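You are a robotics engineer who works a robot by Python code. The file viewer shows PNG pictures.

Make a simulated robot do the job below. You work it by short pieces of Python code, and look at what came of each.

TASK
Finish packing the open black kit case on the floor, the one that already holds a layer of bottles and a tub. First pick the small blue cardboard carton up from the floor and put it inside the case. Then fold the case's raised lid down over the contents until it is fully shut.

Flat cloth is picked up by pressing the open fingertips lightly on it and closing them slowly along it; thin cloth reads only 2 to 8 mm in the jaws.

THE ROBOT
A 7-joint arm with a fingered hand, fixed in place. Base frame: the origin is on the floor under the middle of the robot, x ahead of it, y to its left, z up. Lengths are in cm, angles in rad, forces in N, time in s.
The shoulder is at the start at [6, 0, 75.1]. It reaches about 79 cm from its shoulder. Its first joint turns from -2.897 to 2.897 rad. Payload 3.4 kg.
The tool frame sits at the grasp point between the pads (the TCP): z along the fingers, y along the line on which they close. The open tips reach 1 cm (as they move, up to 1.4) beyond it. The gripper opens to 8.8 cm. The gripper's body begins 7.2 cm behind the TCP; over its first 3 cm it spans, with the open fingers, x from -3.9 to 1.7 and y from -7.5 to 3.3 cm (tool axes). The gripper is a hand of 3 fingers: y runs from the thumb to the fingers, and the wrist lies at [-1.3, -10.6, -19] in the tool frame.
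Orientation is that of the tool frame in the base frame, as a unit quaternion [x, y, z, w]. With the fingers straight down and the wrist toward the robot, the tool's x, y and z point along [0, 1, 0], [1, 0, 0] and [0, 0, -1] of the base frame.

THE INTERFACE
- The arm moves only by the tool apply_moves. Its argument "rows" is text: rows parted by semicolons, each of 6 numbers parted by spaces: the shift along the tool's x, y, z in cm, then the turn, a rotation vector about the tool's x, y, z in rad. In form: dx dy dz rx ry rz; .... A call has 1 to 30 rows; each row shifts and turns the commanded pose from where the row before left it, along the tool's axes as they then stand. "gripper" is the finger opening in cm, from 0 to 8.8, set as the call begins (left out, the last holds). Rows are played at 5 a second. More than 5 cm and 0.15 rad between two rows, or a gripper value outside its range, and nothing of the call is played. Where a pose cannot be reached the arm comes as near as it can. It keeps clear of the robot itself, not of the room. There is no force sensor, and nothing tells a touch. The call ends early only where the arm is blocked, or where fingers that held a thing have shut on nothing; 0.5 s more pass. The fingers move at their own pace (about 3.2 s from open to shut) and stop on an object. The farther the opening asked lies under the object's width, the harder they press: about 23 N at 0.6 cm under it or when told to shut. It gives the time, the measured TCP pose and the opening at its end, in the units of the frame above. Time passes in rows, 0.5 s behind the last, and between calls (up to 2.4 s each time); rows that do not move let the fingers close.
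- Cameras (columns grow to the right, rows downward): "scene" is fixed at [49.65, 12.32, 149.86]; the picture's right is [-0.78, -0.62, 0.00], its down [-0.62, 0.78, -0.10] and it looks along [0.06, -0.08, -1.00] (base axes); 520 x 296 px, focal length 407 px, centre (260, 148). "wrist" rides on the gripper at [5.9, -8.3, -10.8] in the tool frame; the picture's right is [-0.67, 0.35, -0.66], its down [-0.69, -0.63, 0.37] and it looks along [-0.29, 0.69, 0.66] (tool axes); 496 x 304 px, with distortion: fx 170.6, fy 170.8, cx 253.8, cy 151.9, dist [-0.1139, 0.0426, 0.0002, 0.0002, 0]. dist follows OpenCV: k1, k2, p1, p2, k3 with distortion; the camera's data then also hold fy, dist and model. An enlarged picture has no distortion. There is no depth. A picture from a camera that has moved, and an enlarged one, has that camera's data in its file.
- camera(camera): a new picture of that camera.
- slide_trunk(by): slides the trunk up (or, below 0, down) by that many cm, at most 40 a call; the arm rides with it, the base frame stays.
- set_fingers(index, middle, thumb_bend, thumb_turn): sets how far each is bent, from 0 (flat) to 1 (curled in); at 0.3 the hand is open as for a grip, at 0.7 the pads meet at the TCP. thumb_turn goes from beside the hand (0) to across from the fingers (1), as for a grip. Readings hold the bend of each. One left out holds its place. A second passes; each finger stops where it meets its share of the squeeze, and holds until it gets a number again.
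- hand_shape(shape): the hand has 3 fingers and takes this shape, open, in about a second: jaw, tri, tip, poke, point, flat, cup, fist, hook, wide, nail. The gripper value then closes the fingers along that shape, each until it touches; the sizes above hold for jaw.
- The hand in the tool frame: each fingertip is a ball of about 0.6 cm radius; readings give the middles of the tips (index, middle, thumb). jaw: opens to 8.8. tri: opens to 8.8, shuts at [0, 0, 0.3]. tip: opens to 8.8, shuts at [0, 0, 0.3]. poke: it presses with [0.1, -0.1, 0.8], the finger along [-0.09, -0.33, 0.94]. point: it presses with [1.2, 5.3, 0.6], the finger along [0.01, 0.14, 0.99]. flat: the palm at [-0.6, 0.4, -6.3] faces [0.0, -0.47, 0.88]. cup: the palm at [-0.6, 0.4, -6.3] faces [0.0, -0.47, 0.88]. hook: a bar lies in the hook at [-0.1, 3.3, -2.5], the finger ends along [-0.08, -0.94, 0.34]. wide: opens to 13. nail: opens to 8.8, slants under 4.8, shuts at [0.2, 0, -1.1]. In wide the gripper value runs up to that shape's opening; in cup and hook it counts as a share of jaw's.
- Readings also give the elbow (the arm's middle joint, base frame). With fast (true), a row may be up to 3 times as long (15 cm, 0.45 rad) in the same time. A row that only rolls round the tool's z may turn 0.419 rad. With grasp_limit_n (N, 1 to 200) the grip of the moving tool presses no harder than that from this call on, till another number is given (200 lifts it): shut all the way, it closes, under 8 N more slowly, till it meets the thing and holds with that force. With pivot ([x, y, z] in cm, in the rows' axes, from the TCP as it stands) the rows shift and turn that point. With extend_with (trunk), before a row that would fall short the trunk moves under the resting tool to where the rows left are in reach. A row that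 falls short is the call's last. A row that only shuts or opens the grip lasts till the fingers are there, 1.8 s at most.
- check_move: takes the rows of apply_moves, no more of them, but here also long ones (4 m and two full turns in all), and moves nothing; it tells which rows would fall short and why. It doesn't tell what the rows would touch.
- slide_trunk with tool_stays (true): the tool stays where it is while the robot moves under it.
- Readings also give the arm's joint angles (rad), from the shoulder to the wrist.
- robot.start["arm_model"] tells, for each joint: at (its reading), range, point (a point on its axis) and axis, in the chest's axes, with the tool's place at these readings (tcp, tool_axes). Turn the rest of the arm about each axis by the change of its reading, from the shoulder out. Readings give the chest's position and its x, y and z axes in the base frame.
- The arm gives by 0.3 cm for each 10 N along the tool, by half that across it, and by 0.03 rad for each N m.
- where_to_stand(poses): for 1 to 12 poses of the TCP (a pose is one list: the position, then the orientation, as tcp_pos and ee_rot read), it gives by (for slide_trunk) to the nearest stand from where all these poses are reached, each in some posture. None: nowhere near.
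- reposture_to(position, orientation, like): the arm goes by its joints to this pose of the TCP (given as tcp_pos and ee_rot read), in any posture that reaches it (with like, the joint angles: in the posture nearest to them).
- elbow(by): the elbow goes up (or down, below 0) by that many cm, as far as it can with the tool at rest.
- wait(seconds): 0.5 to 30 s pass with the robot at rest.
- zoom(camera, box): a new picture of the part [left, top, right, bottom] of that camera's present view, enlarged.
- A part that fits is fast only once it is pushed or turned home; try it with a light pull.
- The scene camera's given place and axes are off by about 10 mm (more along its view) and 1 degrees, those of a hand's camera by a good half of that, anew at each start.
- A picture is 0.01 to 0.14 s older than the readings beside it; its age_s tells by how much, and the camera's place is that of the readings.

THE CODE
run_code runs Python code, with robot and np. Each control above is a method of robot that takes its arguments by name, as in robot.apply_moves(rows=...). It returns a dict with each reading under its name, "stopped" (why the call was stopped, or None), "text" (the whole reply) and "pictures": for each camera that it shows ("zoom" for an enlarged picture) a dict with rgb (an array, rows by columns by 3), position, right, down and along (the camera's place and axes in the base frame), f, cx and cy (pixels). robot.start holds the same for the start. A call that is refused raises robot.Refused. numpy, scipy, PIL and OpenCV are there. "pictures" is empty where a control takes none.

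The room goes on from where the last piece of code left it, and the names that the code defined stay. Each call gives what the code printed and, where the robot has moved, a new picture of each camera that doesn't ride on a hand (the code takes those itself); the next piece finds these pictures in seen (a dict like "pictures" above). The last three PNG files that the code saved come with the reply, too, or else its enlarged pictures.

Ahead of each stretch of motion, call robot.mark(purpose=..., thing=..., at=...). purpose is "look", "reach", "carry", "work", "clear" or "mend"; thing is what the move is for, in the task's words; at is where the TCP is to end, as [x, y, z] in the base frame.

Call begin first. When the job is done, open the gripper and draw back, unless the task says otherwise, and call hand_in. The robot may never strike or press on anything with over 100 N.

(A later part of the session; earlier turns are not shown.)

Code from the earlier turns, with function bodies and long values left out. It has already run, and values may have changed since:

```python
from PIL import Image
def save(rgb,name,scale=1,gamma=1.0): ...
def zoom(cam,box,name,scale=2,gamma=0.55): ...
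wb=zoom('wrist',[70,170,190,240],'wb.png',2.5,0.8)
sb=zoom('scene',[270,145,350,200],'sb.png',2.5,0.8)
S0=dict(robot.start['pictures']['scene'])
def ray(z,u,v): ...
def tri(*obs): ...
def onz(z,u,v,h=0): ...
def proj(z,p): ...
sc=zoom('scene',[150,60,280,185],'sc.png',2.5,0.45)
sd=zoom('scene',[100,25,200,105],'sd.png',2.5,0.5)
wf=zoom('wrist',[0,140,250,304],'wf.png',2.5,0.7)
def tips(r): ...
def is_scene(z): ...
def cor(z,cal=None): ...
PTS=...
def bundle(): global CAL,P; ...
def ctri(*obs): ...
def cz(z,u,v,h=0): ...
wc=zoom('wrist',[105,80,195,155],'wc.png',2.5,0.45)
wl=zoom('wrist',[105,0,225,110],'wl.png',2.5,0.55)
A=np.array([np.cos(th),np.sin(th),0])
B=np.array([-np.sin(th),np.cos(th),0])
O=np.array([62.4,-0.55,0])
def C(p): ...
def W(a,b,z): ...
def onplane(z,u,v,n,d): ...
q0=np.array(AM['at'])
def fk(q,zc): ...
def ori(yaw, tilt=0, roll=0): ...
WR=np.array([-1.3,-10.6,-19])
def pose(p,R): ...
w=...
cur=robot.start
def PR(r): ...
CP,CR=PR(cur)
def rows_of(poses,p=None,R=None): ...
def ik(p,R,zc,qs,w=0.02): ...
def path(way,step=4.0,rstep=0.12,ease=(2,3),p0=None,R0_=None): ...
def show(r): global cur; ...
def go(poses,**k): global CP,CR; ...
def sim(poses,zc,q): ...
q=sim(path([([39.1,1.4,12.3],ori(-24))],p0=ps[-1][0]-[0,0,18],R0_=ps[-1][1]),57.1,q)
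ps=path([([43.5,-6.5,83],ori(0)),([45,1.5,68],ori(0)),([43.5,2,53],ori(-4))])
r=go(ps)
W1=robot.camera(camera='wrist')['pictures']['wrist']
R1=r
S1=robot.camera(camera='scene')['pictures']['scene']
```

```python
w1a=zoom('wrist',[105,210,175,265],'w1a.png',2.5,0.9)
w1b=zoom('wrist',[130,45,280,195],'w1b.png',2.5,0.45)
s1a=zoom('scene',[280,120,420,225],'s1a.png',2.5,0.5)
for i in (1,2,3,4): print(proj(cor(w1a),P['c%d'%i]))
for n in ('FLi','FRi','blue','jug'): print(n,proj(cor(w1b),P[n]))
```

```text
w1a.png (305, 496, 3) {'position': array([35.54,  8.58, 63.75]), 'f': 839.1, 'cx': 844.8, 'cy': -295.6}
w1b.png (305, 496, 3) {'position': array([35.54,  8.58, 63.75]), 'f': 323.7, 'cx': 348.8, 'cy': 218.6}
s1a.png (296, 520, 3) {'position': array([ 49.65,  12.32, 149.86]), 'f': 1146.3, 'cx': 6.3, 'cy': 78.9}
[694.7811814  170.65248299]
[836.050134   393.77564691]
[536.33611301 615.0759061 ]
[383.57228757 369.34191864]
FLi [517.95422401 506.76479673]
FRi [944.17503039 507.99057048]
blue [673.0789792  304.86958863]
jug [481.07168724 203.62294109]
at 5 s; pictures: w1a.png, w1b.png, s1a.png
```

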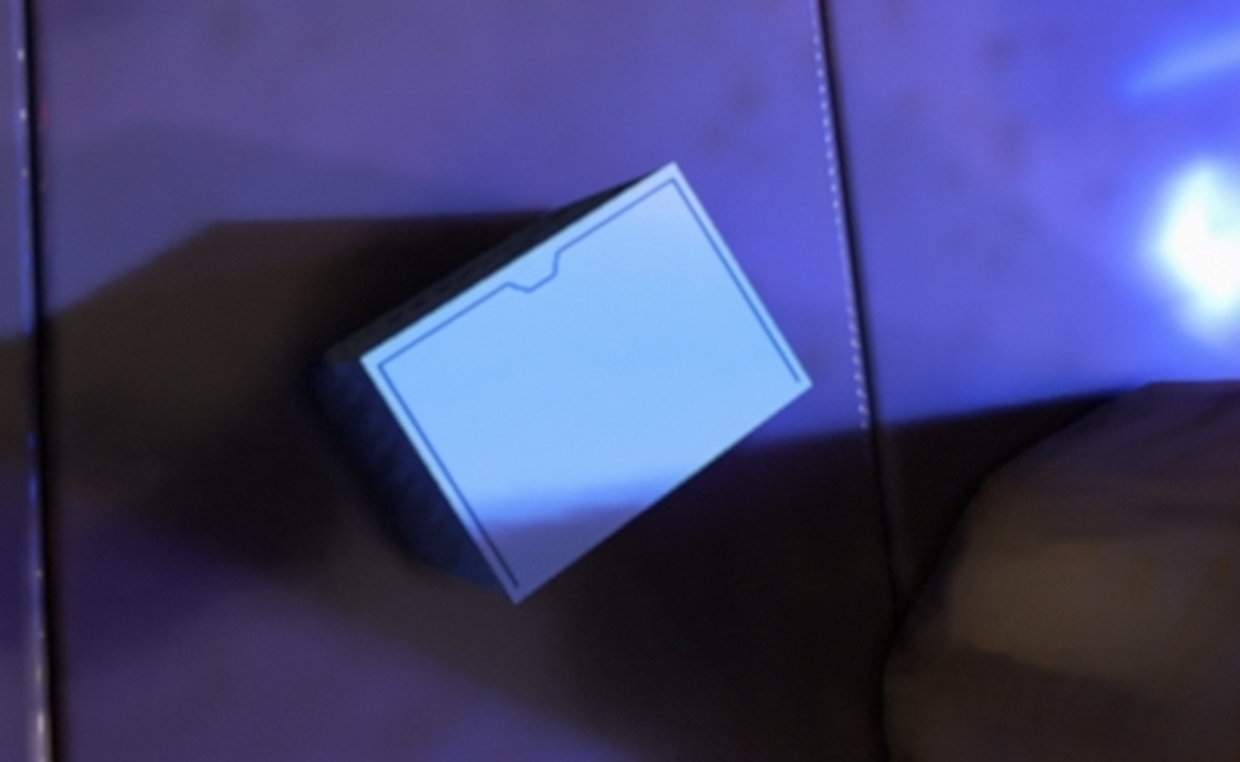

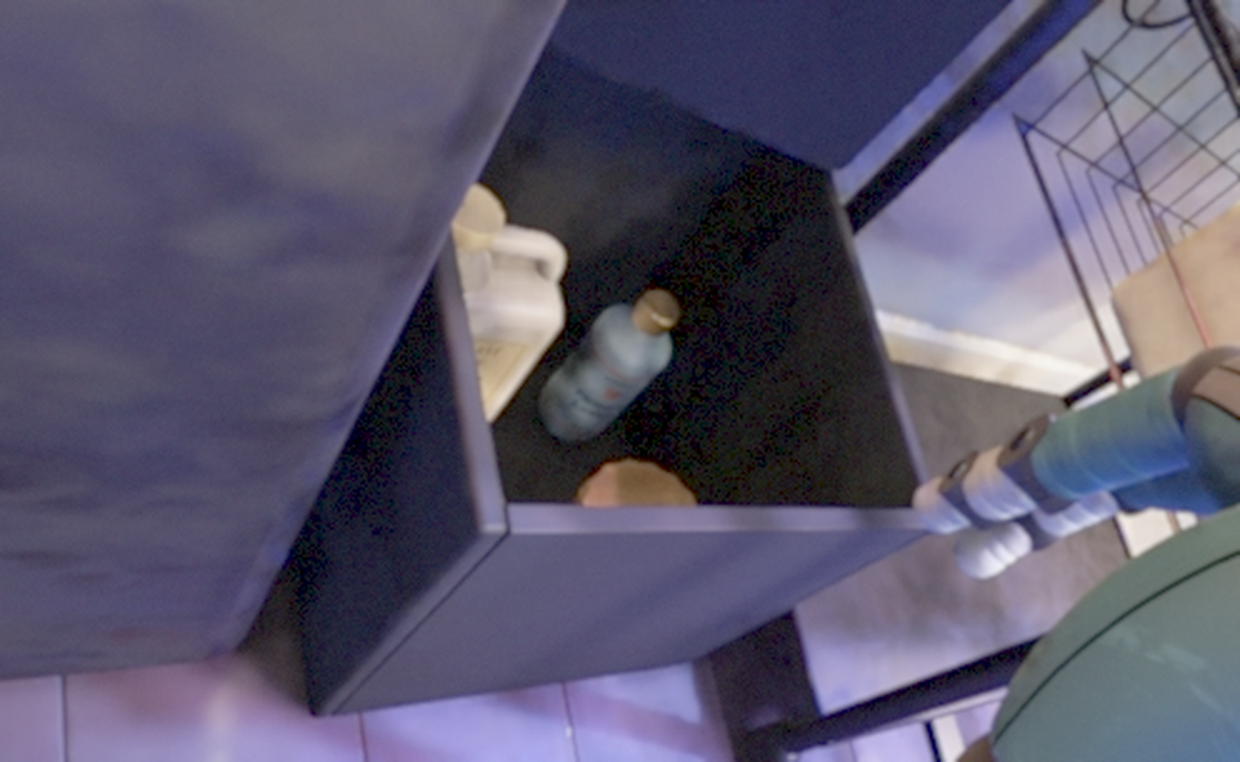

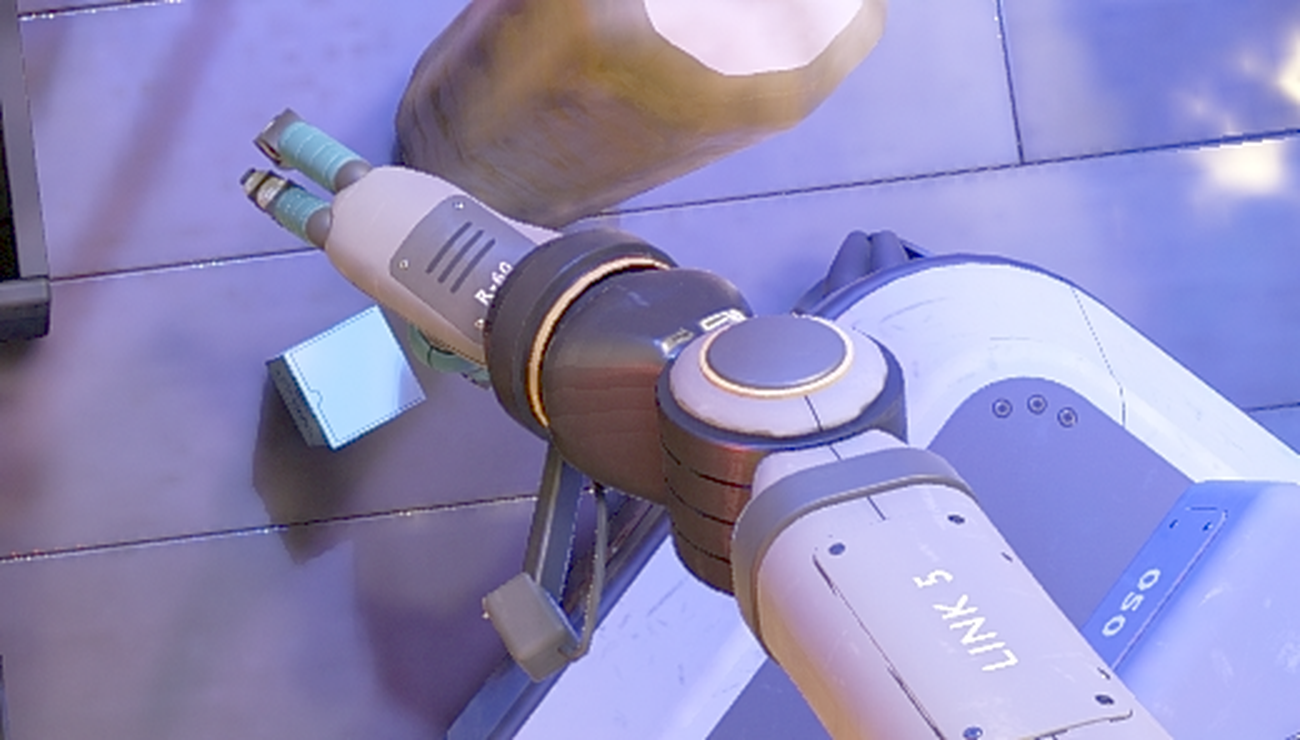

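```python
for n,uv in zip(['c1','c2','c3','c4'],[(674,161),(813,384),(516,604),(360,358)]): PTS[n][0].append((w1a,*uv,2.5))
PTS['FLi'][0].append((w1b,507,504,2)); PTS['blue'][0].append((w1b,660,307,2)); PTS['jug'][0].append((w1b,476,208,4))
PTS['FLb']=([(wb,397,40,4),(w1b,312,716,2),(sb,42,303,5)],0)
PTS['lidBR']=([(sd,793,505,5),(wl,742,696,4),(w1b,836,170,3)],None)
bundle()
for n in P: print(n,C(P[n]))
cc=np.mean([P['c%d'%i] for i in (1,2,3,4)],axis=0); print(cc)
e1=P['c2']-P['c3']+P['c1']-P['c4'];e2=P['c1']-P['c2']+P['c4']-P['c3'];print(np.degrees(np.arctan2(e1[1],e1[0])),np.degrees(np.arctan2(e2[1],e2[0])),np.linalg.norm(e1)/2,np.linalg.norm(e2)/2)
ps=path([([cc[0],cc[1],38],ori(-24))])
q=sim(ps,75.1,cur['joint angles'])
q=sim(path([([cc[0],cc[1],12.2],ori(-24))],p0=ps[-1][0]-[0,0,18],R0_=ps[-1][1]),57.1,q)
print(robot.check_move(rows=rows_of(ps))['text'])
```

```text
cal [ 2.0940e-01  1.5783e+00 -2.8670e-01 -1.1400e-02 -1.1500e-02  9.5000e-03
 -1.7940e-01  1.5800e-01  5.5080e-01 -4.4000e-03 -4.2000e-03  9.0000e-04] cost 12.060099541405798
known [5.5 1. ]
known [3.  0.9]
known [-6.  -3.6]
known [-1.8  0. ]
known [ 1.8 -1.1]
known [-4.7 -2.2]
j1 [ 27.35 -39.52  -0.  ] [[0.2, -0.2], [-0.2, -0.1]]
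j1b [ 17.8  -29.63  -0.  ] [[1.1, 1.4], [0.5, -0.5]]
j2 [ 26.78 -60.06  -0.  ] [[0.8, 1.1], [3.7, -2.2]]
j3 [ 32.14 -74.71   0.  ] [[-0.2, -0.1], [-0.1, 0.8]]
c1 [42.51  3.02 12.59] [[-0.1, -1.2], [-1.3, -0.0], [-0.2, -0.0]]
c2 [40.44 -1.55 12.68] [[-0.2, -0.5], [-1.1, 0.5], [0.3, -0.2]]
c3 [35.86  0.48 12.44] [[0.8, -0.5], [0.1, -0.2], [-0.6, -0.6]]
c4 [37.93  5.1  12.61] [[-0.2, 0.3], [-0.2, 0.2], [0.4, -0.0]]
vase [ 39.85 -14.52  52.77] [[-0.0, 1.3], [3.3, 0.4]]
FLi [53.85  8.78 33.22] [[0.2, -1.1], [-0.7, -0.3], [-0.2, -0.1]]
FRi [71.62 -9.21 33.81] [[-0.2, 1.0], [2.8, 0.5]]
jug [74.3  21.64 23.19] [[0.4, -0.3], [2.3, 1.0], [-3.4, -2.2]]
blue [84.44 10.54 18.35] [[-1.5, 3.1], [0.3, 1.6], [1.3, 0.5]]
cab [52.76 13.4  64.29] [[0.1, 0.9], [0.4, -0.0]]
FLb [52.38  8.9   0.  ] [[1.5, -0.0], [-0.7, 2.4], [-6.0, -0.8]]
lidBR [89.92  7.73 33.94] [[-2.8, 7.7], [1.4, -0.7], [3.8, 3.6]]
j1 [-52.31  -3.23  -0.  ]
j1b [-52.19  10.52  -0.  ]
j2 [-67.12 -17.48  -0.  ]
j3 [-73.56 -31.69   0.  ]
c1 [-11.69  16.49  12.59]
c2 [-16.36  14.67  12.68]
c3 [-18.2   19.33  12.44]
c4 [-13.5   21.18  12.61]
vase [-25.87   5.84  52.77]
FLi [ 0.44 12.65 33.22]
FRi [  0.5  -12.64  33.81]
jug [24.04  7.49 23.19]
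blue [23.5  -7.54 18.35]
cab [ 2.9  16.71 64.29]
FLb [-0.52 13.76  0.  ]
lidBR [ 25.43 -13.39  33.94]
[39.18562199  1.76084126 12.5806153 ]
-24.16172033234101 65.82073154550834 5.0228778057834145 5.034582944749243
[43.2  2.  51.9] [-0.98  0.55 -0.92  2.42 -0.65 -0.35  1.06] 0.0 el [17. 11. 96.] wr [33.  2. 71.]
[42.5  1.9 49.7] [-1.01  0.67 -0.9   2.43 -0.52 -0.41  1.08] 0.0 el [18. 14. 94.] wr [32.  2. 69.]
[41.6  1.9 46.3] [-1.03  0.84 -0.84  2.42 -0.35 -0.47  1.13] 0.0 el [19. 17. 91.] wr [31.  3. 65.]
[40.6  1.8 43. ] [-1.04  0.99 -0.77  2.39 -0.2  -0.49  1.18] 0.0 el [20. 19. 87.] wr [30.  4. 62.]
[39.9  1.8 40.5] [-1.05  1.09 -0.71  2.36 -0.09 -0.5   1.22] 0.0 el [20. 20. 85.] wr [30.  4. 59.]
[39.4  1.8 38.8] [-1.06  1.16 -0.68  2.33 -0.02 -0.49  1.24] 0.0 el [20. 21. 83.] wr [29.  5. 58.]
[39.2  1.8 38. ] [-1.06  1.19 -0.66  2.31  0.01 -0.49  1.25] 0.0 el [20. 21. 82.] wr [29.  5. 57.]
[39.2  1.8 19. ] [-1.05  1.23 -0.64  2.28  0.03 -0.5   1.26] 0.0 el [20. 21. 63.] wr [29.  5. 38.]
[39.2  1.8 16.9] [-1.04  1.31 -0.61  2.23  0.07 -0.51  1.27] 0.0 el [21. 21. 61.] wr [29.  5. 36.]
[39.2  1.8 14.5] [-1.04  1.4  -0.59  2.16  0.12 -0.52  1.28] 0.0 el [21. 21. 59.] wr [29.  5. 34.]
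[39.2  1.8 13. ] [-1.03  1.46 -0.57  2.11  0.14 -0.52  1.28] 0.0 el [21. 21. 57.] wr [29.  5. 32.]
[39.2  1.8 12.2] [-1.03  1.48 -0.56  2.08  0.16 -0.52  1.28] 0.0 el [21. 21. 56.] wr [29.  5. 31.]
every row is in reach
fingertips at the last pose, as now bent (base frame): [[43.9, 0.1, 37.7], [43.4, -1.2, 37.6], [34.6, 3.7, 37.8]]
at 5 s; pictures: scene
```

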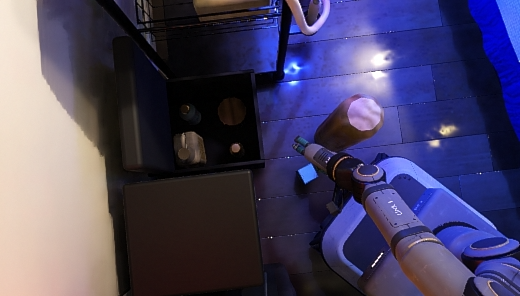

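```python
sg=zoom('scene',[220,235,330,296],'sg.png',2,0.45)
wg=zoom('wrist',[0,100,130,304],'wg.png',2,0.5)
w['scale']=2
for h in (0,10,20,40,55):
    p=cz(S0,850,795,h);print(C(p),proj(cor(w),p),proj(cor(wg),p))
```

```text
sg.png (296, 520, 3) {'position': array([ 49.65,  12.32, 149.86]), 'f': 1922.2, 'cx': 189.1, 'cy': -403.6}
wg.png (305, 496, 3) {'position': array([35.54,  8.58, 63.75]), 'f': 236.6, 'cx': 450.4, 'cy': 77.7}
Traceback (most recent call last):
  File "code16", line 3, in <module>
    w['scale']=2
    ~^^^^^^^^^
IndexError: only integers, slices (`:`), ellipsis (`...`), numpy.newaxis (`None`) and integer or boolean arrays are valid indices
at 5 s; pictures: sg.png, wg.png
```

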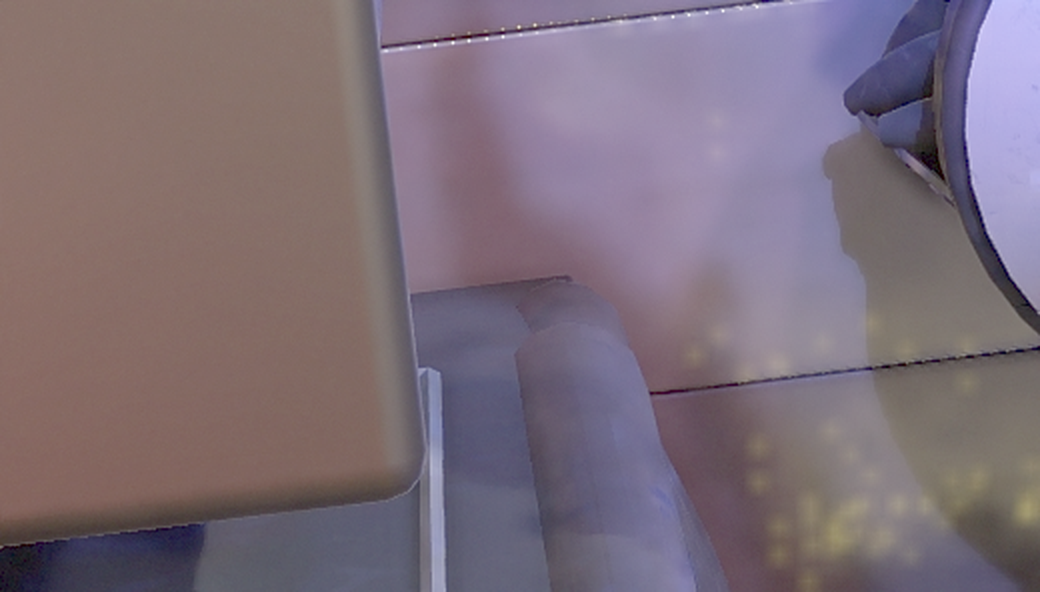

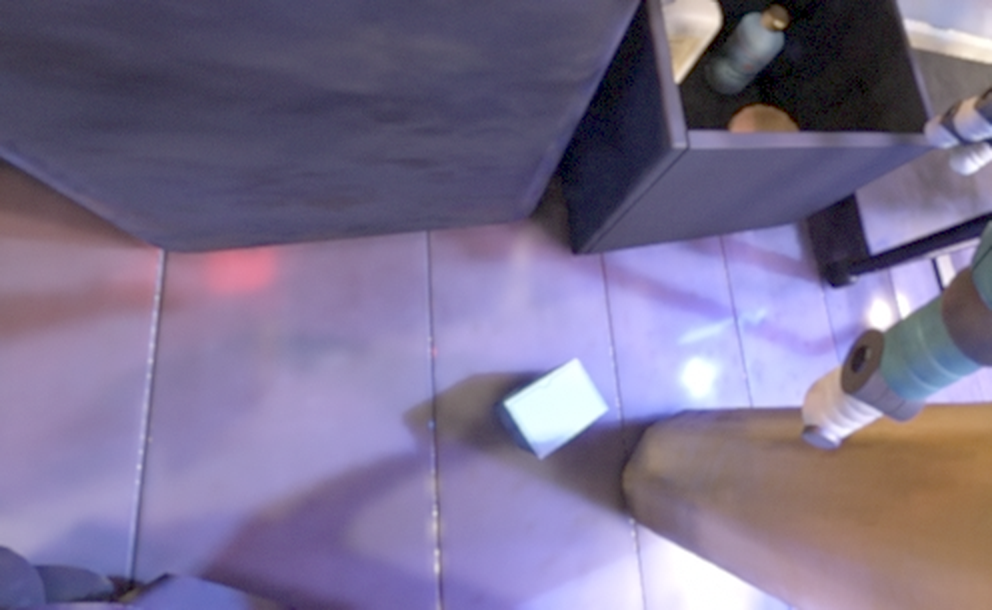

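```python
r=go(ps)
def trunk(by,**k):
    global CP
    z0=cur['chest position'][2]
    r=robot.slide_trunk(by=by,**k)
    if not k.get('tool_stays'): CP=CP+[0,0,r['chest position'][2]-z0]
    show(r); return r
if r['stopped'] is None and r['elbow'][1]>0 and C(r['elbow'])[0]<-8:
    r=trunk(-18)
    W2=robot.camera(camera='wrist')['pictures']['wrist'];W2['scale']=2.5;save(W2['rgb'],'w2.png',2.5,0.7);R2=r
    for i in (1,2,3,4): print(proj(cor(W2),P['c%d'%i]))
```

```text
stopped None t 6.4 tcp [39.21, 1.71, 37.83] case [-14.96  17.87  37.83] w 8.77 q [-1.052, 1.194, -0.66, 2.304, 0.005, -0.492, 1.253] elbow [20.35, 21.08, 82.04] chest [0.05, 0.04, 75.15] err [ 0.02 -0.05 -0.17] [-0.006  0.006  0.006] tips [[0.5, 4.86, 0.23], [-0.91, 4.99, 0.22], [0.01, -5.02, 0.16]] bend [0.3, 0.3, 0.3, 0.97]
stopped None t 9.3 tcp [39.09, 1.75, 19.86] case [-15.01  17.98  19.86] w 8.77 q [-1.058, 1.197, -0.661, 2.302, 0.007, -0.485, 1.262] elbow [19.94, 21.07, 64.2] chest [0.01, -0.02, 57.17] err [-0.1  -0.01 -0.16] [-0.005  0.004 -0.004] tips [[0.5, 4.86, 0.23], [-0.91, 4.99, 0.22], [0.01, -5.02, 0.16]] bend [0.3, 0.3, 0.3, 0.97]
[516.17159215 420.5285702 ]
[591.4114086  485.91852198]
[540.45714624 578.02757651]
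[449.28190282 507.7969585 ]
at 9 s; pictures: scene, w2.png
```

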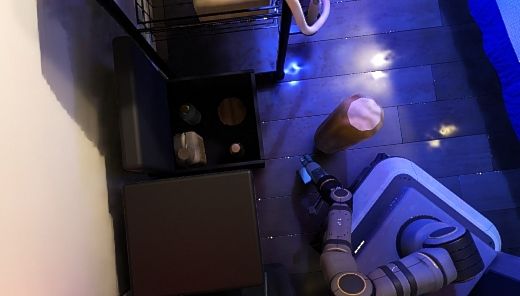

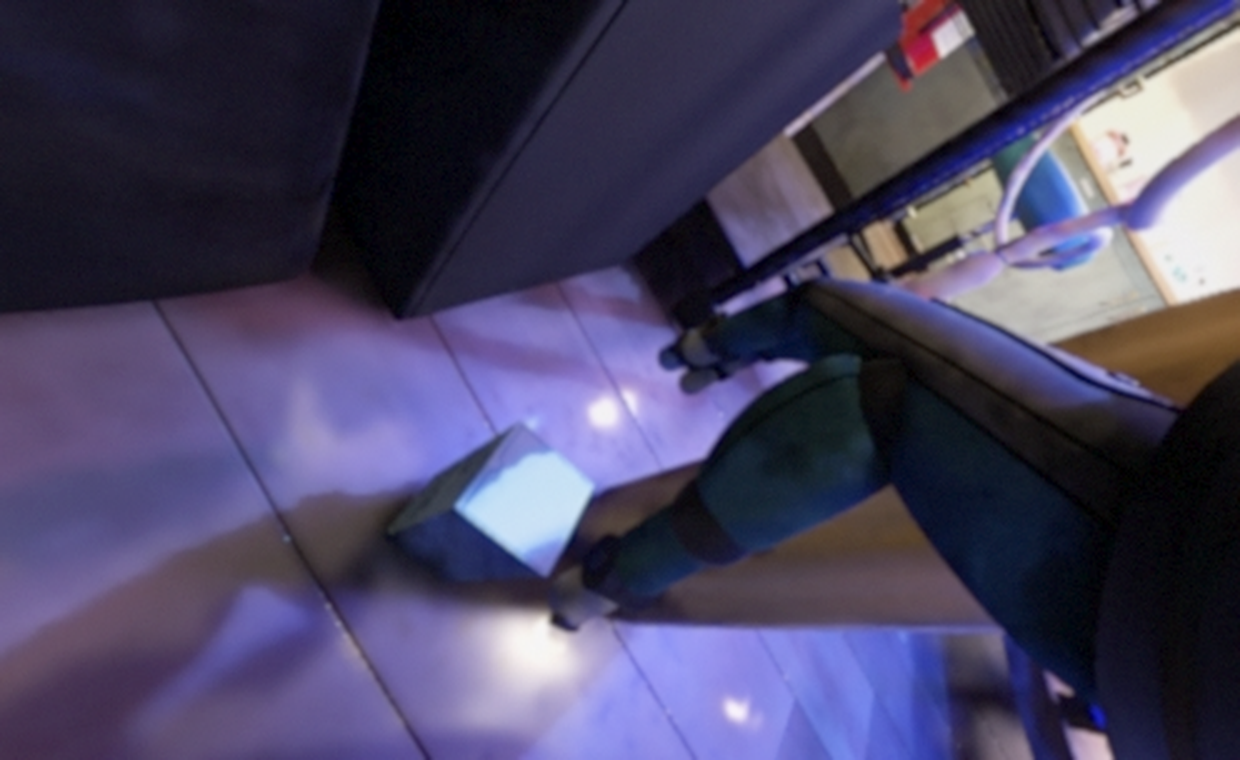

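```python
w2a=zoom('wrist',[145,115,265,245],'w2a.png',2.5,0.6)
for n in ('c1','c2','c3','c4','FLb'): print(proj(cor(w2a),P[n]))
```

```text
w2a.png (305, 496, 3) {'position': array([34.07, 10.54, 30.73]), 'f': 377.5, 'cx': 363.6, 'cy': 85.3}
[643.62614523 303.33106572]
[811.94938421 448.85840687]
[693.81796437 663.26127807]
[485.41888719 504.02144574]
[351.71227821  82.10154909]
at 9 s; pictures: w2a.png
```

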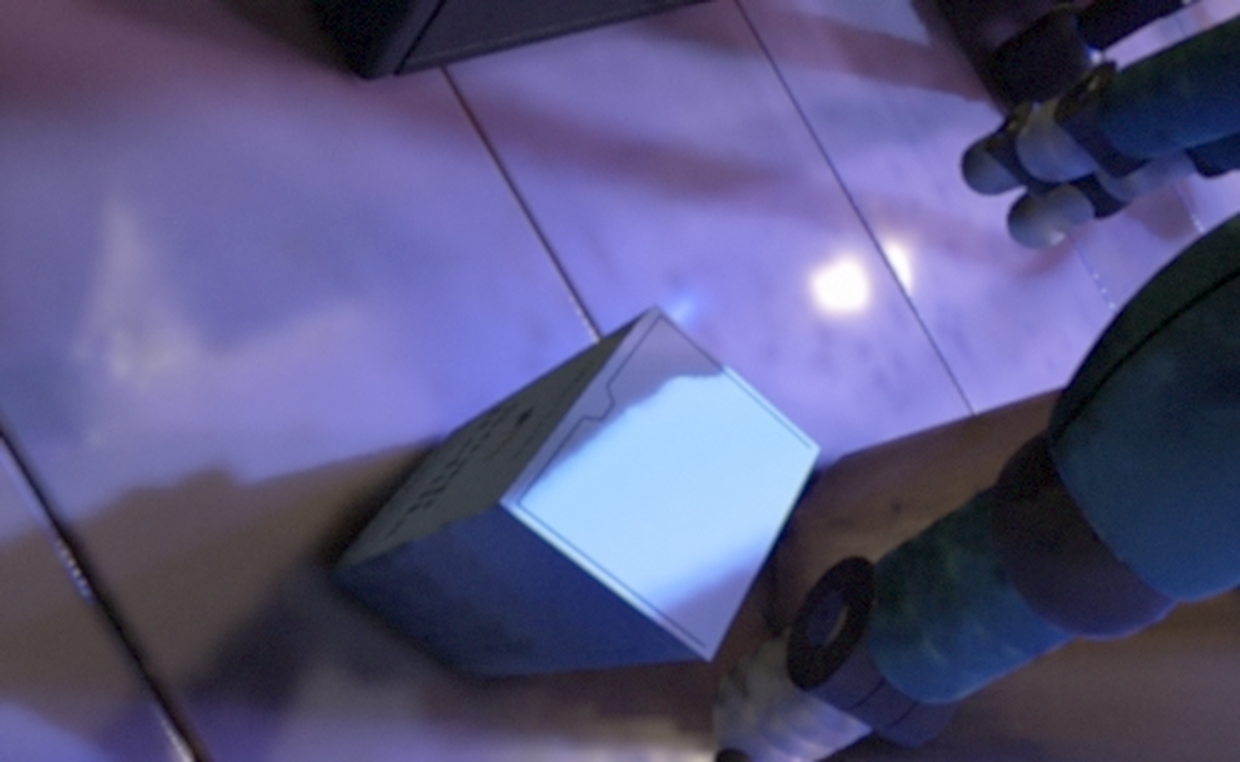

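```python
for n,uv in zip(['c1','c2','c3','c4'],[(655,304),(822,448),(710,661),(500,502)]): PTS[n][0].append((w2a,*uv,2.5))
PTS['FLb'][0].append((w2a,362,78,3))
PTS['c4b']=([(w2a,335,571,4),(sb,540,517,2),(w1a,311,362,6)],0)
bundle()
for n in P: print(n,C(P[n]))
cc=np.mean([P['c%d'%i] for i in (1,2,3,4)],axis=0); print(cc)
print('tub top back edge',C(ctri((sc,666,308),(wc,683,599))[0]))
for h in (9,10,11,12,13,14):
    c0=cz(sc,750,304,h); rr=np.linalg.norm(cz(sc,666,308,h)-cz(sc,835,300,h))/2
    print(h,C(c0),rr,[np.linalg.norm(cz(z,u,v,h)-c0).round(2) for z,u,v in [(wc,683,599),(wc,612,625),(wc,765,632),(w1b,630,458),(w1b,583,488),(w1b,685,488)]])
```

```text
cal [ 2.915e-01  2.236e+00 -4.494e-01 -6.500e-03 -1.180e-02 -2.000e-03
 -2.744e-01  3.939e-01  3.747e-01  4.500e-03 -2.900e-03 -8.300e-03] cost 18.86964637268745
known [ 5.5 -1.5]
known [ 3.5 -0.7]
known [-10.7  -2.3]
known [ 1.3 -2.8]
known [ 4.  -3.7]
known [ -0.9 -19.6]
j1 [ 27.82 -40.04  -0.  ] [[0.1, -0.2], [-0.2, -0.1]]
j1b [ 18.16 -30.23  -0.  ] [[1.0, 1.4], [0.5, -0.5]]
j2 [ 27.47 -60.67  -0.  ] [[0.8, 1.1], [3.9, -1.9]]
j3 [ 33.01 -75.34   0.  ] [[-0.2, -0.0], [0.2, 1.2]]
c1 [42.47  2.81 12.48] [[-0.1, -0.9], [-1.7, -1.1], [0.8, 1.1], [-0.8, -0.3]]
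c2 [40.45 -1.79 12.64] [[0.2, -0.1], [-1.5, -0.6], [1.7, 1.0], [-1.2, -0.8]]
c3 [35.84  0.19 12.47] [[1.8, 0.2], [-0.9, -1.6], [1.2, 1.4], [-1.7, -2.6]]
c4 [37.86  4.83 12.41] [[-0.4, 0.6], [-0.5, -0.5], [1.5, 1.1], [-0.5, -0.2]]
vase [ 39.88 -14.68  52.51] [[-0.1, 1.6], [4.0, 0.5]]
FLi [53.71  8.82 33.14] [[-0.0, -0.6], [-0.7, -1.3], [-0.0, 0.2]]
FRi [71.76 -9.05 33.69] [[-0.2, 1.0], [2.9, 0.5]]
jug [74.07 21.87 23.16] [[0.4, -0.3], [2.3, 0.3], [-3.0, -1.5]]
blue [84.34 10.86 18.44] [[-1.6, 3.3], [0.2, 0.9], [1.4, 0.7]]
cab [52.48 13.57 64.07] [[0.3, 1.9], [0.9, -0.0]]
FLb [5.239e+01 8.800e+00 1.000e-02] [[1.4, -2.7], [-0.2, 1.5], [-8.7, -1.0], [-0.4, 2.1]]
lidBR [89.85  8.16 33.99] [[-2.6, 7.6], [1.6, -1.4], [3.6, 4.7]]
c4b [3.797e+01 4.710e+00 1.000e-02] [[-2.9, 1.3], [-0.6, -2.0], [-3.0, 3.6]]
j1 [-52.34  -3.92  -0.  ]
j1b [-52.36   9.84  -0.  ]
j2 [-67.06 -18.39  -0.  ]
j3 [-73.39 -32.74   0.  ]
c1 [-11.86  16.36  12.48]
c2 [-16.53  14.5   12.64]
c3 [-18.42  19.15  12.47]
c4 [-13.73  21.04  12.41]
vase [-25.96   5.7   52.51]
FLi [ 0.37 12.77 33.14]
FRi [  0.72 -12.63  33.69]
jug [24.04  7.81 23.16]
blue [23.65 -7.24 18.44]
cab [ 2.82 17.02 64.07]
FLb [-5.900e-01  1.369e+01  1.000e-02]
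lidBR [ 25.68 -13.03  33.99]
c4b [-1.374e+01  2.088e+01  1.000e-02]
[39.15536947  1.51030107 12.50015073]
tub top back edge [13.45 -5.86 12.4 ]
9 [ 8.72 -6.68  9.  ] 5.065816814690399 [np.float64(6.44), np.float64(5.81), np.float64(6.13), np.float64(6.88), np.float64(5.22), np.float64(7.17)]
10 [ 8.72 -6.54 10.  ] 4.995247741604014 [np.float64(5.95), np.float64(5.6), np.float64(5.61), np.float64(6.33), np.float64(5.2), np.float64(6.46)]
11 [ 8.65 -6.32 11.  ] 4.962358310319802 [np.float64(5.47), np.float64(5.31), np.float64(5.3), np.float64(5.87), np.float64(5.15), np.float64(5.77)]
12 [ 8.57 -6.11 12.  ] 4.924682730897496 [np.float64(5.04), np.float64(5.04), np.float64(4.9), np.float64(5.38), np.float64(5.24), np.float64(5.16)]
13 [ 8.5 -5.9 13. ] 4.924682730897491 [np.float64(4.7), np.float64(4.79), np.float64(4.61), np.float64(4.98), np.float64(5.28), np.float64(4.55)]
14 [ 8.36 -5.76 14.  ] 4.854121959736899 [np.float64(4.36), np.float64(4.63), np.float64(4.32), np.float64(4.72), np.float64(5.5), np.float64(3.85)]
at 9 s; pictures: none, as the robot has not moved
```

```python
from PIL import ImageDraw
def overlay(z,name,lines,gamma=0.5):
    save(z['rgb'],name,z['scale'],gamma); im=Image.open(name); d=ImageDraw.Draw(im)
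    for col,pts in lines:
        uv=[tuple(proj(cor(z),p)) for p in pts]
        if len(uv)==1: u,v=uv[0]; d.ellipse([u-3,v-3,u+3,v+3],outline=col)
        else: d.line(uv,fill=col,width=1)
    im.save(name)
AX=np.array([0,.6,.8]);U=np.array([1,0,0.]);V=np.cross(AX,U)
def ring(s,r): return np.array([WR+AX*s+r*(np.cos(t)*U+np.sin(t)*V) for t in np.linspace(0,2*np.pi,40)])
p1,Rr1=PR(R1)
overlay(s1a,'o.png',[(c,ring(s,3.7)@Rr1.T+p1) for c,s in [('red',7),('lime',8.5),('yellow',10)]]+[('red',[t]) for t in tips(R1)]+[('cyan',[p1+Rr1@np.array([5.9,-8.3,-10.8])]),('cyan',[p1+Rr1@WR])])
overlay(W1,'o2.png',[(c,(ring(s,3.7)@Rr1.T+p1)) for c,s in [('red',7),('lime',8.5),('yellow',10)]])
```

```text
at 9 s; pictures: o.png, o2.png
```

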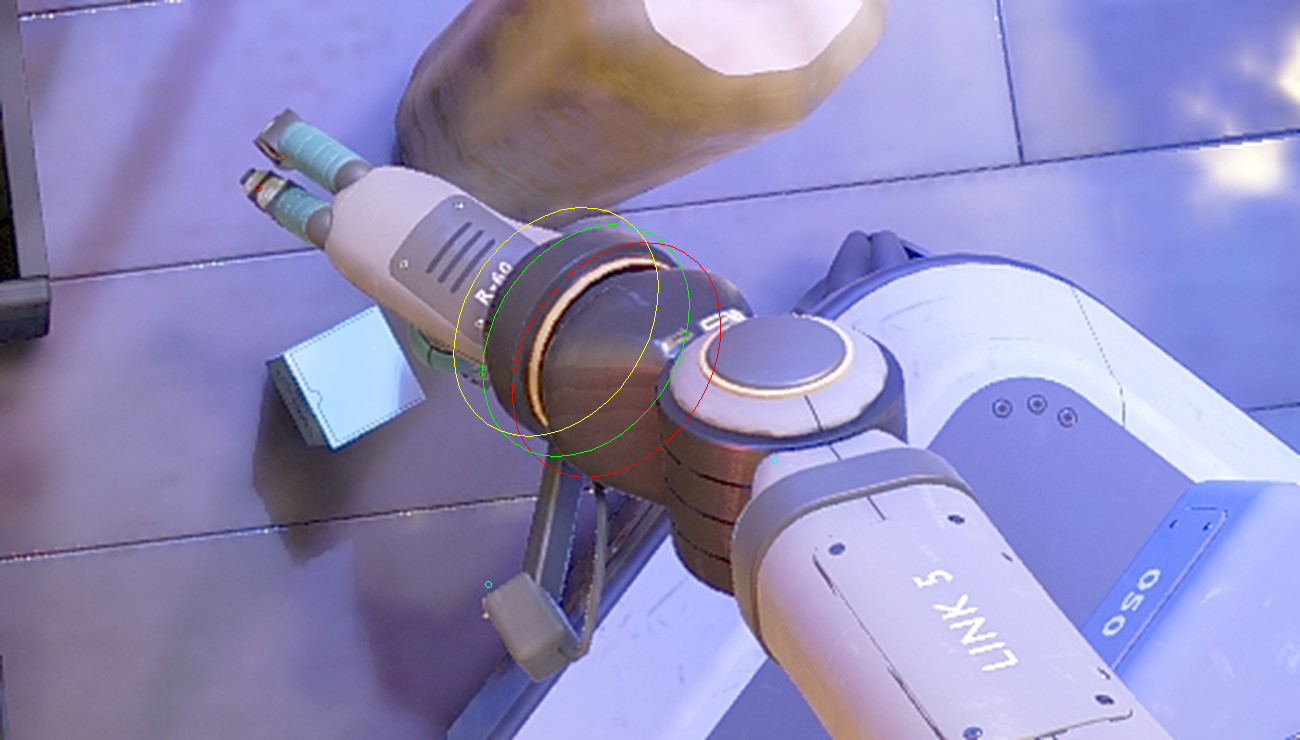

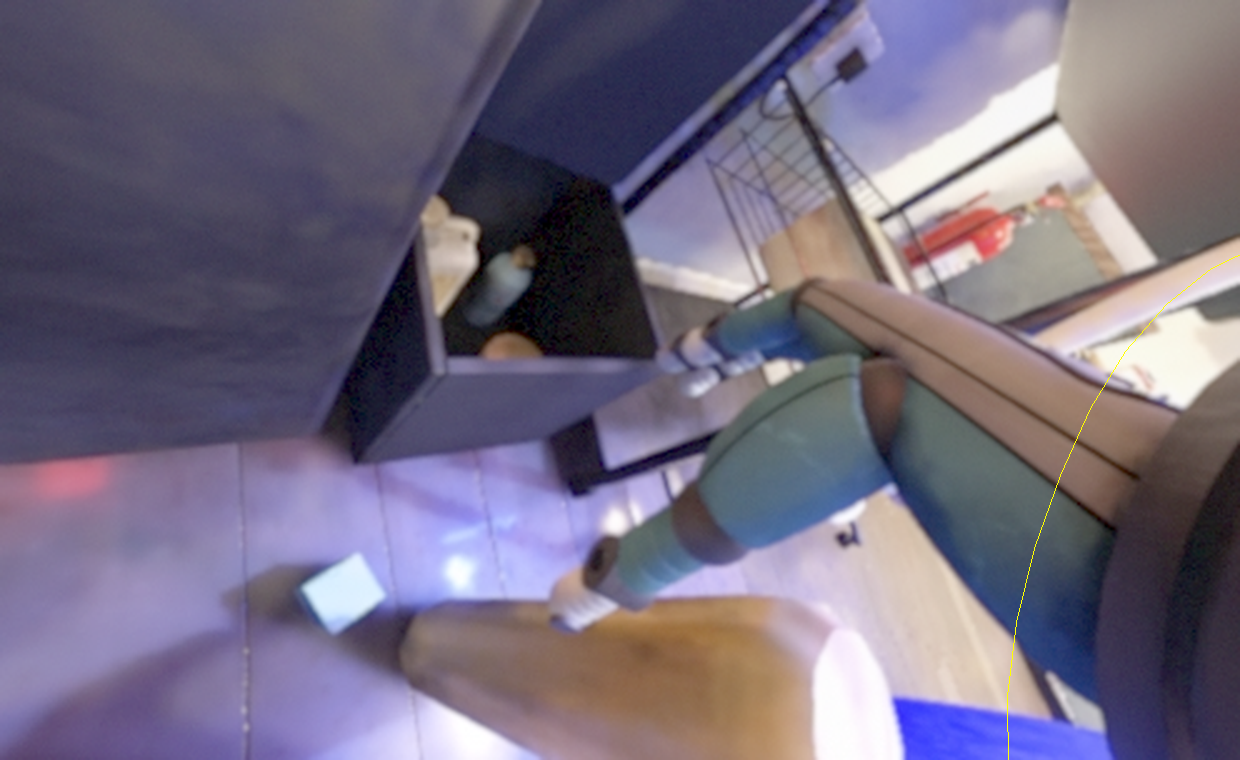

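```python
ps=path([([39.25,1.55,11.3],ori(-24))],step=2.5,ease=(1,2))
print(robot.check_move(rows=rows_of(ps))['text'])
r=go(ps,gripper=7.5)
if r['stopped'] is None:
    r=go([(CP,CR)]*2,gripper=0,grasp_limit_n=12)
RG=r
w3=zoom('wrist',[130,110,330,270],'w3.png',2.5,0.55)
```

```text
every row is in reach
fingertips at the last pose, as now bent (base frame): [[43.9, -0.1, 10.9], [43.4, -1.4, 10.8], [34.7, 3.5, 11.0]]
stopped None t 10.8 tcp [39.27, 1.57, 11.13] case [-15.01  17.72  11.13] w 7.37 q [-1.021, 1.525, -0.557, 2.044, 0.166, -0.517, 1.292] elbow [21.34, 21.24, 55.02] chest [0.01, -0.02, 57.15] err [ 0.02  0.02 -0.17] [-0.005  0.004 -0.004] tips [[0.55, 4.31, 0.28], [-0.91, 4.32, 0.33], [0.02, -4.44, 0.18]] bend [0.36, 0.36, 0.37, 0.98]
stopped None t 13.0 tcp [39.25, 1.57, 11.1] case [-15.03  17.74  11.1 ] w 4.37 q [-1.021, 1.527, -0.557, 2.044, 0.166, -0.517, 1.292] elbow [21.34, 21.24, 55.02] chest [0.01, -0.02, 57.14] err [ 0.    0.02 -0.2 ] [-0.005  0.004 -0.004] tips [[0.56, 2.76, 0.34], [-1.02, 2.85, 0.36], [0.05, -2.9, 0.23]] bend [0.5, 0.49, 0.51, 1.0]
w3.png (305, 496, 3) {'position': array([34.2 , 10.4 , 21.87]), 'f': 303.1, 'cx': 294.6, 'cy': 78.7}
at 13 s; pictures: scene, w3.png
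```

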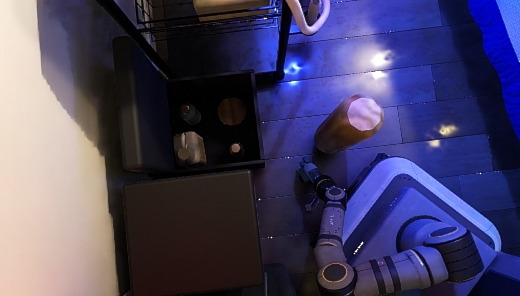

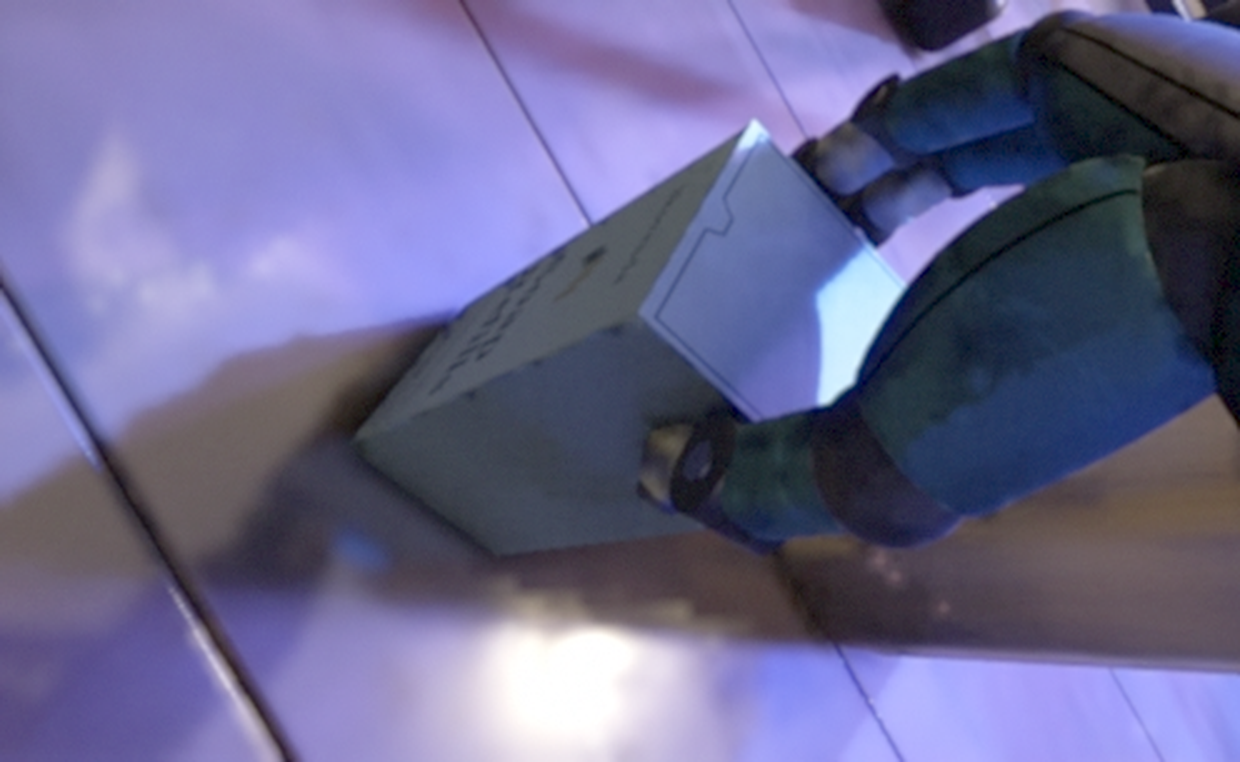

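```python
def sdbox(p,lo,hi):
    lo=np.array(lo,float);hi=np.array(hi,float);q=np.abs(p-(lo+hi)/2)-(hi-lo)/2
    return np.linalg.norm(np.maximum(q,0),axis=-1)+np.minimum(q.max(axis=-1),0)
def Cn(p): p=np.array(p,float)-O; return np.stack([p@A,p@B,p[...,2]],-1)
def seg(a,b,r1,r2=None,n=8):
    r2=r1 if r2 is None else r2
    return np.c_[np.linspace(a,b,n),np.linspace(r1,r2,n)]
HAND={'flange':np.vstack([np.c_[ring(s,3.3),np.full(40,.2)] for s in (3,5,7,8.9)]),
 'palm':np.vstack([seg([-2,-4.5,-10.5],[-2,2,-7],2,1.4),seg([-.3,-4.5,-10.5],[.3,2,-7],2,1.4),seg([0,-3.5,-9],[0,-4,-4],1.6,1.2)]),
 'cam':np.vstack([seg([6.3,-9.3,-11.8],[6.6,-10,-12.5],1.7,n=2),seg([6,-9.3,-12],[1,-6,-13],.8)])}
def bodies(q,zc,carton=False,op=5):
    p,R,pts,ax=fk(q,zc); Bd={}
    H_=dict(HAND); H_['fing']=np.vstack([seg([.5,op,.2],[1,op+.3,-3.5],.7,.9),seg([-.9,op,.2],[-1.5,op+.3,-3.5],.7,.9),seg([1,op,-3.5],[1,2,-7],.9),seg([-1.5,op,-3.5],[-1.5,2,-7],.9)]);H_['thumb']=seg([0,-op,.2],[0,-4,-4],.7,1)
    if carton: H_['carton']=np.vstack([seg([x,y,-1.4],[x,y,11.1],0) for x in(-2.5,2.5) for y in(-2.5,2.5)])
    for k,v in H_.items(): Bd[k]=np.c_[v[:,:3]@R.T+p,v[:,3]]
    Bd['wrist']=seg(pts[5]-ax[5]*1.8,pts[5]+ax[5]*1.8,3.7,n=3);Bd['fore']=np.vstack([seg(pts[4],pts[5],4.6,3.6,12),seg(pts[3],pts[4],5.5,4.6)]);Bd['upper']=seg(pts[1],pts[3],5.5)
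    return Bd
OBS={'cab':([2,16,0],[35,50,64.8]),'front':([-.7,-13.8,0],[.6,13.8,33.6]),'left':([-.7,12.6,0],[33,13.8,33.6]),'right':([-.7,-13.8,0],[33,-12.6,33.6]),'trolley':([-12,-70,0],[32,-17,85]),'wall':([35,-99,0],[50,99,200])}
def clear(Bd,extra={}):
    out=[]
    for k,v in Bd.items():
        c=Cn(v[:,:3])
        for n,(lo,hi) in {**OBS,**extra}.items(): out.append(((sdbox(c,lo,hi)-v[:,3]).min(),k,n))
        dr=np.linalg.norm(v[:,:2]-[39.9,-14.7],axis=1)-6.8; dz=v[:,2]-52.6
        out.append(((np.hypot(np.maximum(dr,0),np.maximum(dz,0))+np.minimum(np.maximum(dr,dz),0)-v[:,3]).min(),k,'vase'))
    return sorted(out)
def sim2(poses,zc,q,carton=False,op=5,extra={}):
    q=np.array(q)
    for p,R in poses:
        q,e=ik(p,R,zc,q); pts=fk(q,zc)[2]; print(C(p).round(1),q.round(2),round(e,2),'el',pts[3].round(0),['%.1f %s-%s'%c for c in clear(bodies(q,zc,carton,op),extra)[:3]])
    return q
PL=W(8.9,-5.5,0); print(PL)
psc=path([([39.6,1.5,17],ori(-24)),([45.5,0.5,33],ori(-22)),([51,-1.2,46.5],ori(-18)),([59,-2.5,49.5],ori(-15)),(PL+[-2.5,-1.2,48.8],ori(-15)),(PL+[0,0,44],ori(-15)),(PL+[0,0,38],ori(-15))])
print(len(psc));q=sim2(psc,57.15,cur['joint angles'],True,3)
psd=path([(PL+[0,0,23.5],ori(-15))],p0=psc[-1][0],R0_=psc[-1][1],step=2.5)
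q=sim2(psd,57.15,q,True,3)
print(robot.check_move(rows=rows_of(psc+psd[-1:]))['text'])
```

```text
[72.60292995  1.76521498  0.        ]
20
[-15.   17.7  12.6] [-1.03  1.47 -0.57  2.1   0.14 -0.53  1.29] 0.0 el [21. 21. 57.] ['5.4 palm-vase', '6.0 fing-vase', '6.2 carton-vase']
[-14.9  17.6  15.3] [-1.03  1.38 -0.6   2.17  0.09 -0.52  1.28] 0.0 el [21. 21. 59.] ['5.4 palm-vase', '5.9 fing-vase', '6.1 carton-vase']
[-14.6  17.2  19.2] [-1.03  1.22 -0.66  2.27 -0.   -0.49  1.27] 0.0 el [21. 21. 63.] ['5.4 palm-vase', '6.0 fing-vase', '6.1 carton-vase']
[-13.9  16.2  23. ] [-1.02  1.07 -0.73  2.32 -0.11 -0.43  1.23] 0.0 el [21. 19. 67.] ['5.3 palm-vase', '6.1 fing-vase', '6.1 carton-vase']
[-13.   14.9  26.7] [-1.    0.91 -0.79  2.33 -0.22 -0.35  1.19] 0.0 el [20. 17. 71.] ['5.5 palm-vase', '6.3 carton-vase', '6.4 fing-vase']
[-12.   13.6  30.3] [-0.97  0.76 -0.83  2.32 -0.32 -0.25  1.15] 0.0 el [19. 15. 75.] ['5.7 palm-vase', '6.1 flange-vase', '6.7 carton-vase']
[-11.1  12.3  34. ] [-0.93  0.6  -0.85  2.3  -0.41 -0.13  1.1 ] 0.0 el [18. 12. 77.] ['5.7 flange-vase', '5.8 palm-vase', '6.6 wrist-vase']
[-10.5  11.2  37.8] [-0.88  0.44 -0.84  2.26 -0.48  0.    1.03] 0.0 el [16.  8. 80.] ['5.3 flange-vase', '5.8 palm-vase', '6.5 carton-front']
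[-10.   10.   41.6] [-0.79  0.29 -0.77  2.21 -0.49  0.14  0.92] 0.0 el [15.  5. 81.] ['5.0 flange-vase', '5.6 palm-vase', '5.9 carton-front']
[-9.2  8.5 45.2] [-0.65  0.22 -0.65  2.12 -0.38  0.26  0.72] 0.0 el [14.  3. 82.] ['5.1 carton-front', '6.1 palm-vase', '6.2 flange-vase']
[-7.6  5.9 47.7] [-0.48  0.25 -0.52  1.97 -0.2   0.34  0.48] 0.0 el [15.  3. 82.] ['4.6 carton-front', '6.8 cam-cab', '7.4 carton-left']
[-5.4  2.9 49.2] [-0.33  0.34 -0.41  1.78 -0.06  0.42  0.31] 0.0 el [18.  2. 81.] ['4.6 carton-front', '5.1 cam-cab', '8.6 carton-left']
[-2.7  0.  49.5] [-0.25  0.47 -0.35  1.58  0.01  0.49  0.25] 0.0 el [21.  2. 79.] ['4.0 cam-cab', '4.8 carton-front', '8.5 wrist-cab']
[ 0.7 -2.  49.4] [-0.22  0.62 -0.32  1.35  0.04  0.57  0.25] 0.0 el [24.  3. 76.] ['4.4 cam-cab', '4.7 carton-front', '7.4 wrist-cab']
[ 4.3 -3.8 49.1] [-0.2   0.79 -0.31  1.07  0.05  0.67  0.28] 0.0 el [27.  3. 73.] ['4.4 carton-front', '6.1 cam-cab', '7.0 carton-right']
[ 7.6 -5.1 47.7] [-0.17  1.   -0.3   0.76  0.06  0.78  0.32] 0.0 el [30.  3. 68.] ['4.6 carton-front', '5.1 carton-right', '5.9 fore-cab']
[ 8.9 -5.5 44. ] [-0.16  1.13 -0.3   0.64  0.06  0.77  0.35] 0.0 el [31.  3. 65.] ['3.7 carton-right', '4.7 fore-cab', '4.9 carton-front']
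[ 8.9 -5.5 41. ] [-0.17  1.17 -0.3   0.68  0.06  0.7   0.36] 0.0 el [31.  3. 64.] ['3.7 carton-right', '4.7 fore-cab', '4.9 carton-front']
[ 8.9 -5.5 39. ] [-0.17  1.2  -0.3   0.69  0.06  0.66  0.37] 0.0 el [31.  3. 64.] ['3.7 carton-right', '4.7 fore-cab', '4.9 carton-front']
[ 8.9 -5.5 38. ] [-0.17  1.21 -0.3   0.69  0.06  0.65  0.37] 0.0 el [31.  3. 63.] ['3.7 carton-right', '4.6 fore-cab', '4.9 carton-front']
[ 8.9 -5.5 37.3] [-0.17  1.23 -0.3   0.69  0.06  0.63  0.37] 0.0 el [31.  3. 63.] ['3.7 carton-right', '4.6 fore-cab', '4.6 fing-right']
[ 8.9 -5.5 35.8] [-0.17  1.26 -0.3   0.68  0.06  0.61  0.38] 0.0 el [32.  3. 62.] ['3.7 carton-right', '3.8 fing-right', '4.6 fore-cab']
[ 8.9 -5.5 33.5] [-0.16  1.31 -0.3   0.66  0.06  0.58  0.39] 0.0 el [32.  3. 61.] ['3.2 fing-right', '3.7 carton-right', '4.6 fore-cab']
[ 8.9 -5.5 31.3] [-0.16  1.37 -0.31  0.62  0.06  0.56  0.41] 0.0 el [32.  3. 59.] ['2.8 fing-right', '3.7 carton-right', '4.6 fore-cab']
[ 8.9 -5.5 29.1] [-0.15  1.45 -0.31  0.55  0.06  0.56  0.42] 0.0 el [32.  3. 57.] ['2.6 fing-right', '3.6 palm-right', '3.7 carton-right']
[ 8.9 -5.5 26.8] [-0.13  1.54 -0.32  0.44  0.06  0.57  0.44] 0.0 el [32.  2. 55.] ['2.6 fing-right', '3.0 palm-right', '3.7 carton-right']
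[ 8.9 -5.5 25.2] [-0.1   1.67 -0.28  0.24  0.    0.63  0.47] 0.06 el [32.  1. 51.] ['2.3 flange-front', '2.6 fing-right', '2.7 palm-front']
[ 8.9 -5.5 24.1] [-0.08  1.69 -0.14  0.24 -0.17  0.61  0.51] 0.29 el [31.  1. 51.] ['1.4 flange-front', '2.2 palm-front', '2.8 fing-right']
[ 8.9 -5.5 23.5] [-0.06  1.7   0.    0.24 -0.34  0.6   0.54] 0.42 el [31.  1. 50.] ['1.1 flange-front', '2.0 palm-front', '2.8 fing-right']
would fall short: row 21 (row 21: the arm is stretched; short by 2.0 cm and 0.0 rad; no clear posture reaches the last pose from here; it does with the tool turned by [0.262, -0.454, 0.0] rad about the base axes; with extend_with the robot looks for a place from which the rows are in reach)
fingertips at the last pose, as now bent (base frame): [[75.4, 1.4, 22.9], [75.1, -0.1, 22.9], [69.8, 2.4, 22.9]]
at 13 s; pictures: scene
```

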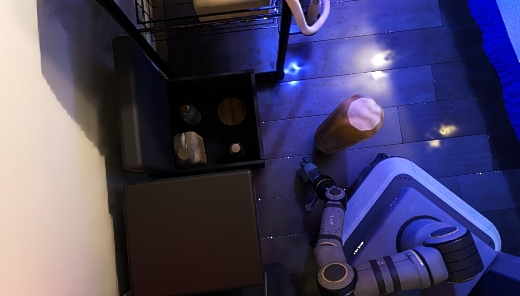

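```python
for (a_,b_,yw,t) in [(8.9,-5.5,-15,0),(8.8,-5.0,-15,0),(8.8,-4.7,-13,0),(8.8,-4.8,-13,1),(8.8,-4.8,-13,2)]:
    for zz in (23.5,22.8):
        p=W(a_,b_,zz+4.4);R=ori(yw,t)
        print(a_,b_,yw,t,zz,np.linalg.norm(p+R@WR-[6.05,0,57.15]).round(2),robot.check_move(rows=rows_of(psc+[(p+[0,0,4],R),(p,R)]))['text'][:100])
print(cur['trunk travel left (down, up)'])
```

```text
8.9 -5.5 -15 0 23.5 57.0 every row is in reach
fingertips at the last pose, as now bent (base frame): [[75.4, 1.4, 27.3], [75
8.9 -5.5 -15 0 22.8 57.13 every row is in reach
fingertips at the last pose, as now bent (base frame): [[75.4, 1.4, 26.6], [75
8.8 -5.0 -15 0 23.5 56.6 every row is in reach
fingertips at the last pose, as now bent (base frame): [[75.0, 1.7, 27.3], [74
8.8 -5.0 -15 0 22.8 56.74 every row is in reach
fingertips at the last pose, as now bent (base frame): [[75.0, 1.7, 26.6], [74
8.8 -4.7 -13 0 23.5 56.34 every row is in reach
fingertips at the last pose, as now bent (base frame): [[74.8, 2.0, 27.3], [74
8.8 -4.7 -13 0 22.8 56.48 every row is in reach
fingertips at the last pose, as now bent (base frame): [[74.8, 2.0, 26.6], [74
8.8 -4.8 -13 1 23.5 56.13 every row is in reach
fingertips at the last pose, as now bent (base frame): [[74.9, 1.9, 27.4], [74
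8.8 -4.8 -13 1 22.8 56.27 every row is in reach
fingertips at the last pose, as now bent (base frame): [[74.9, 1.9, 26.7], [74
8.8 -4.8 -13 2 23.5 55.86 every row is in reach
fingertips at the last pose, as now bent (base frame): [[74.9, 1.9, 27.4], [74
8.8 -4.8 -13 2 22.8 56.0 every row is in reach
fingertips at the last pose, as now bent (base frame): [[74.9, 1.9, 26.7], [74
[-4.4, 54.6]
at 13 s; pictures: scene
```

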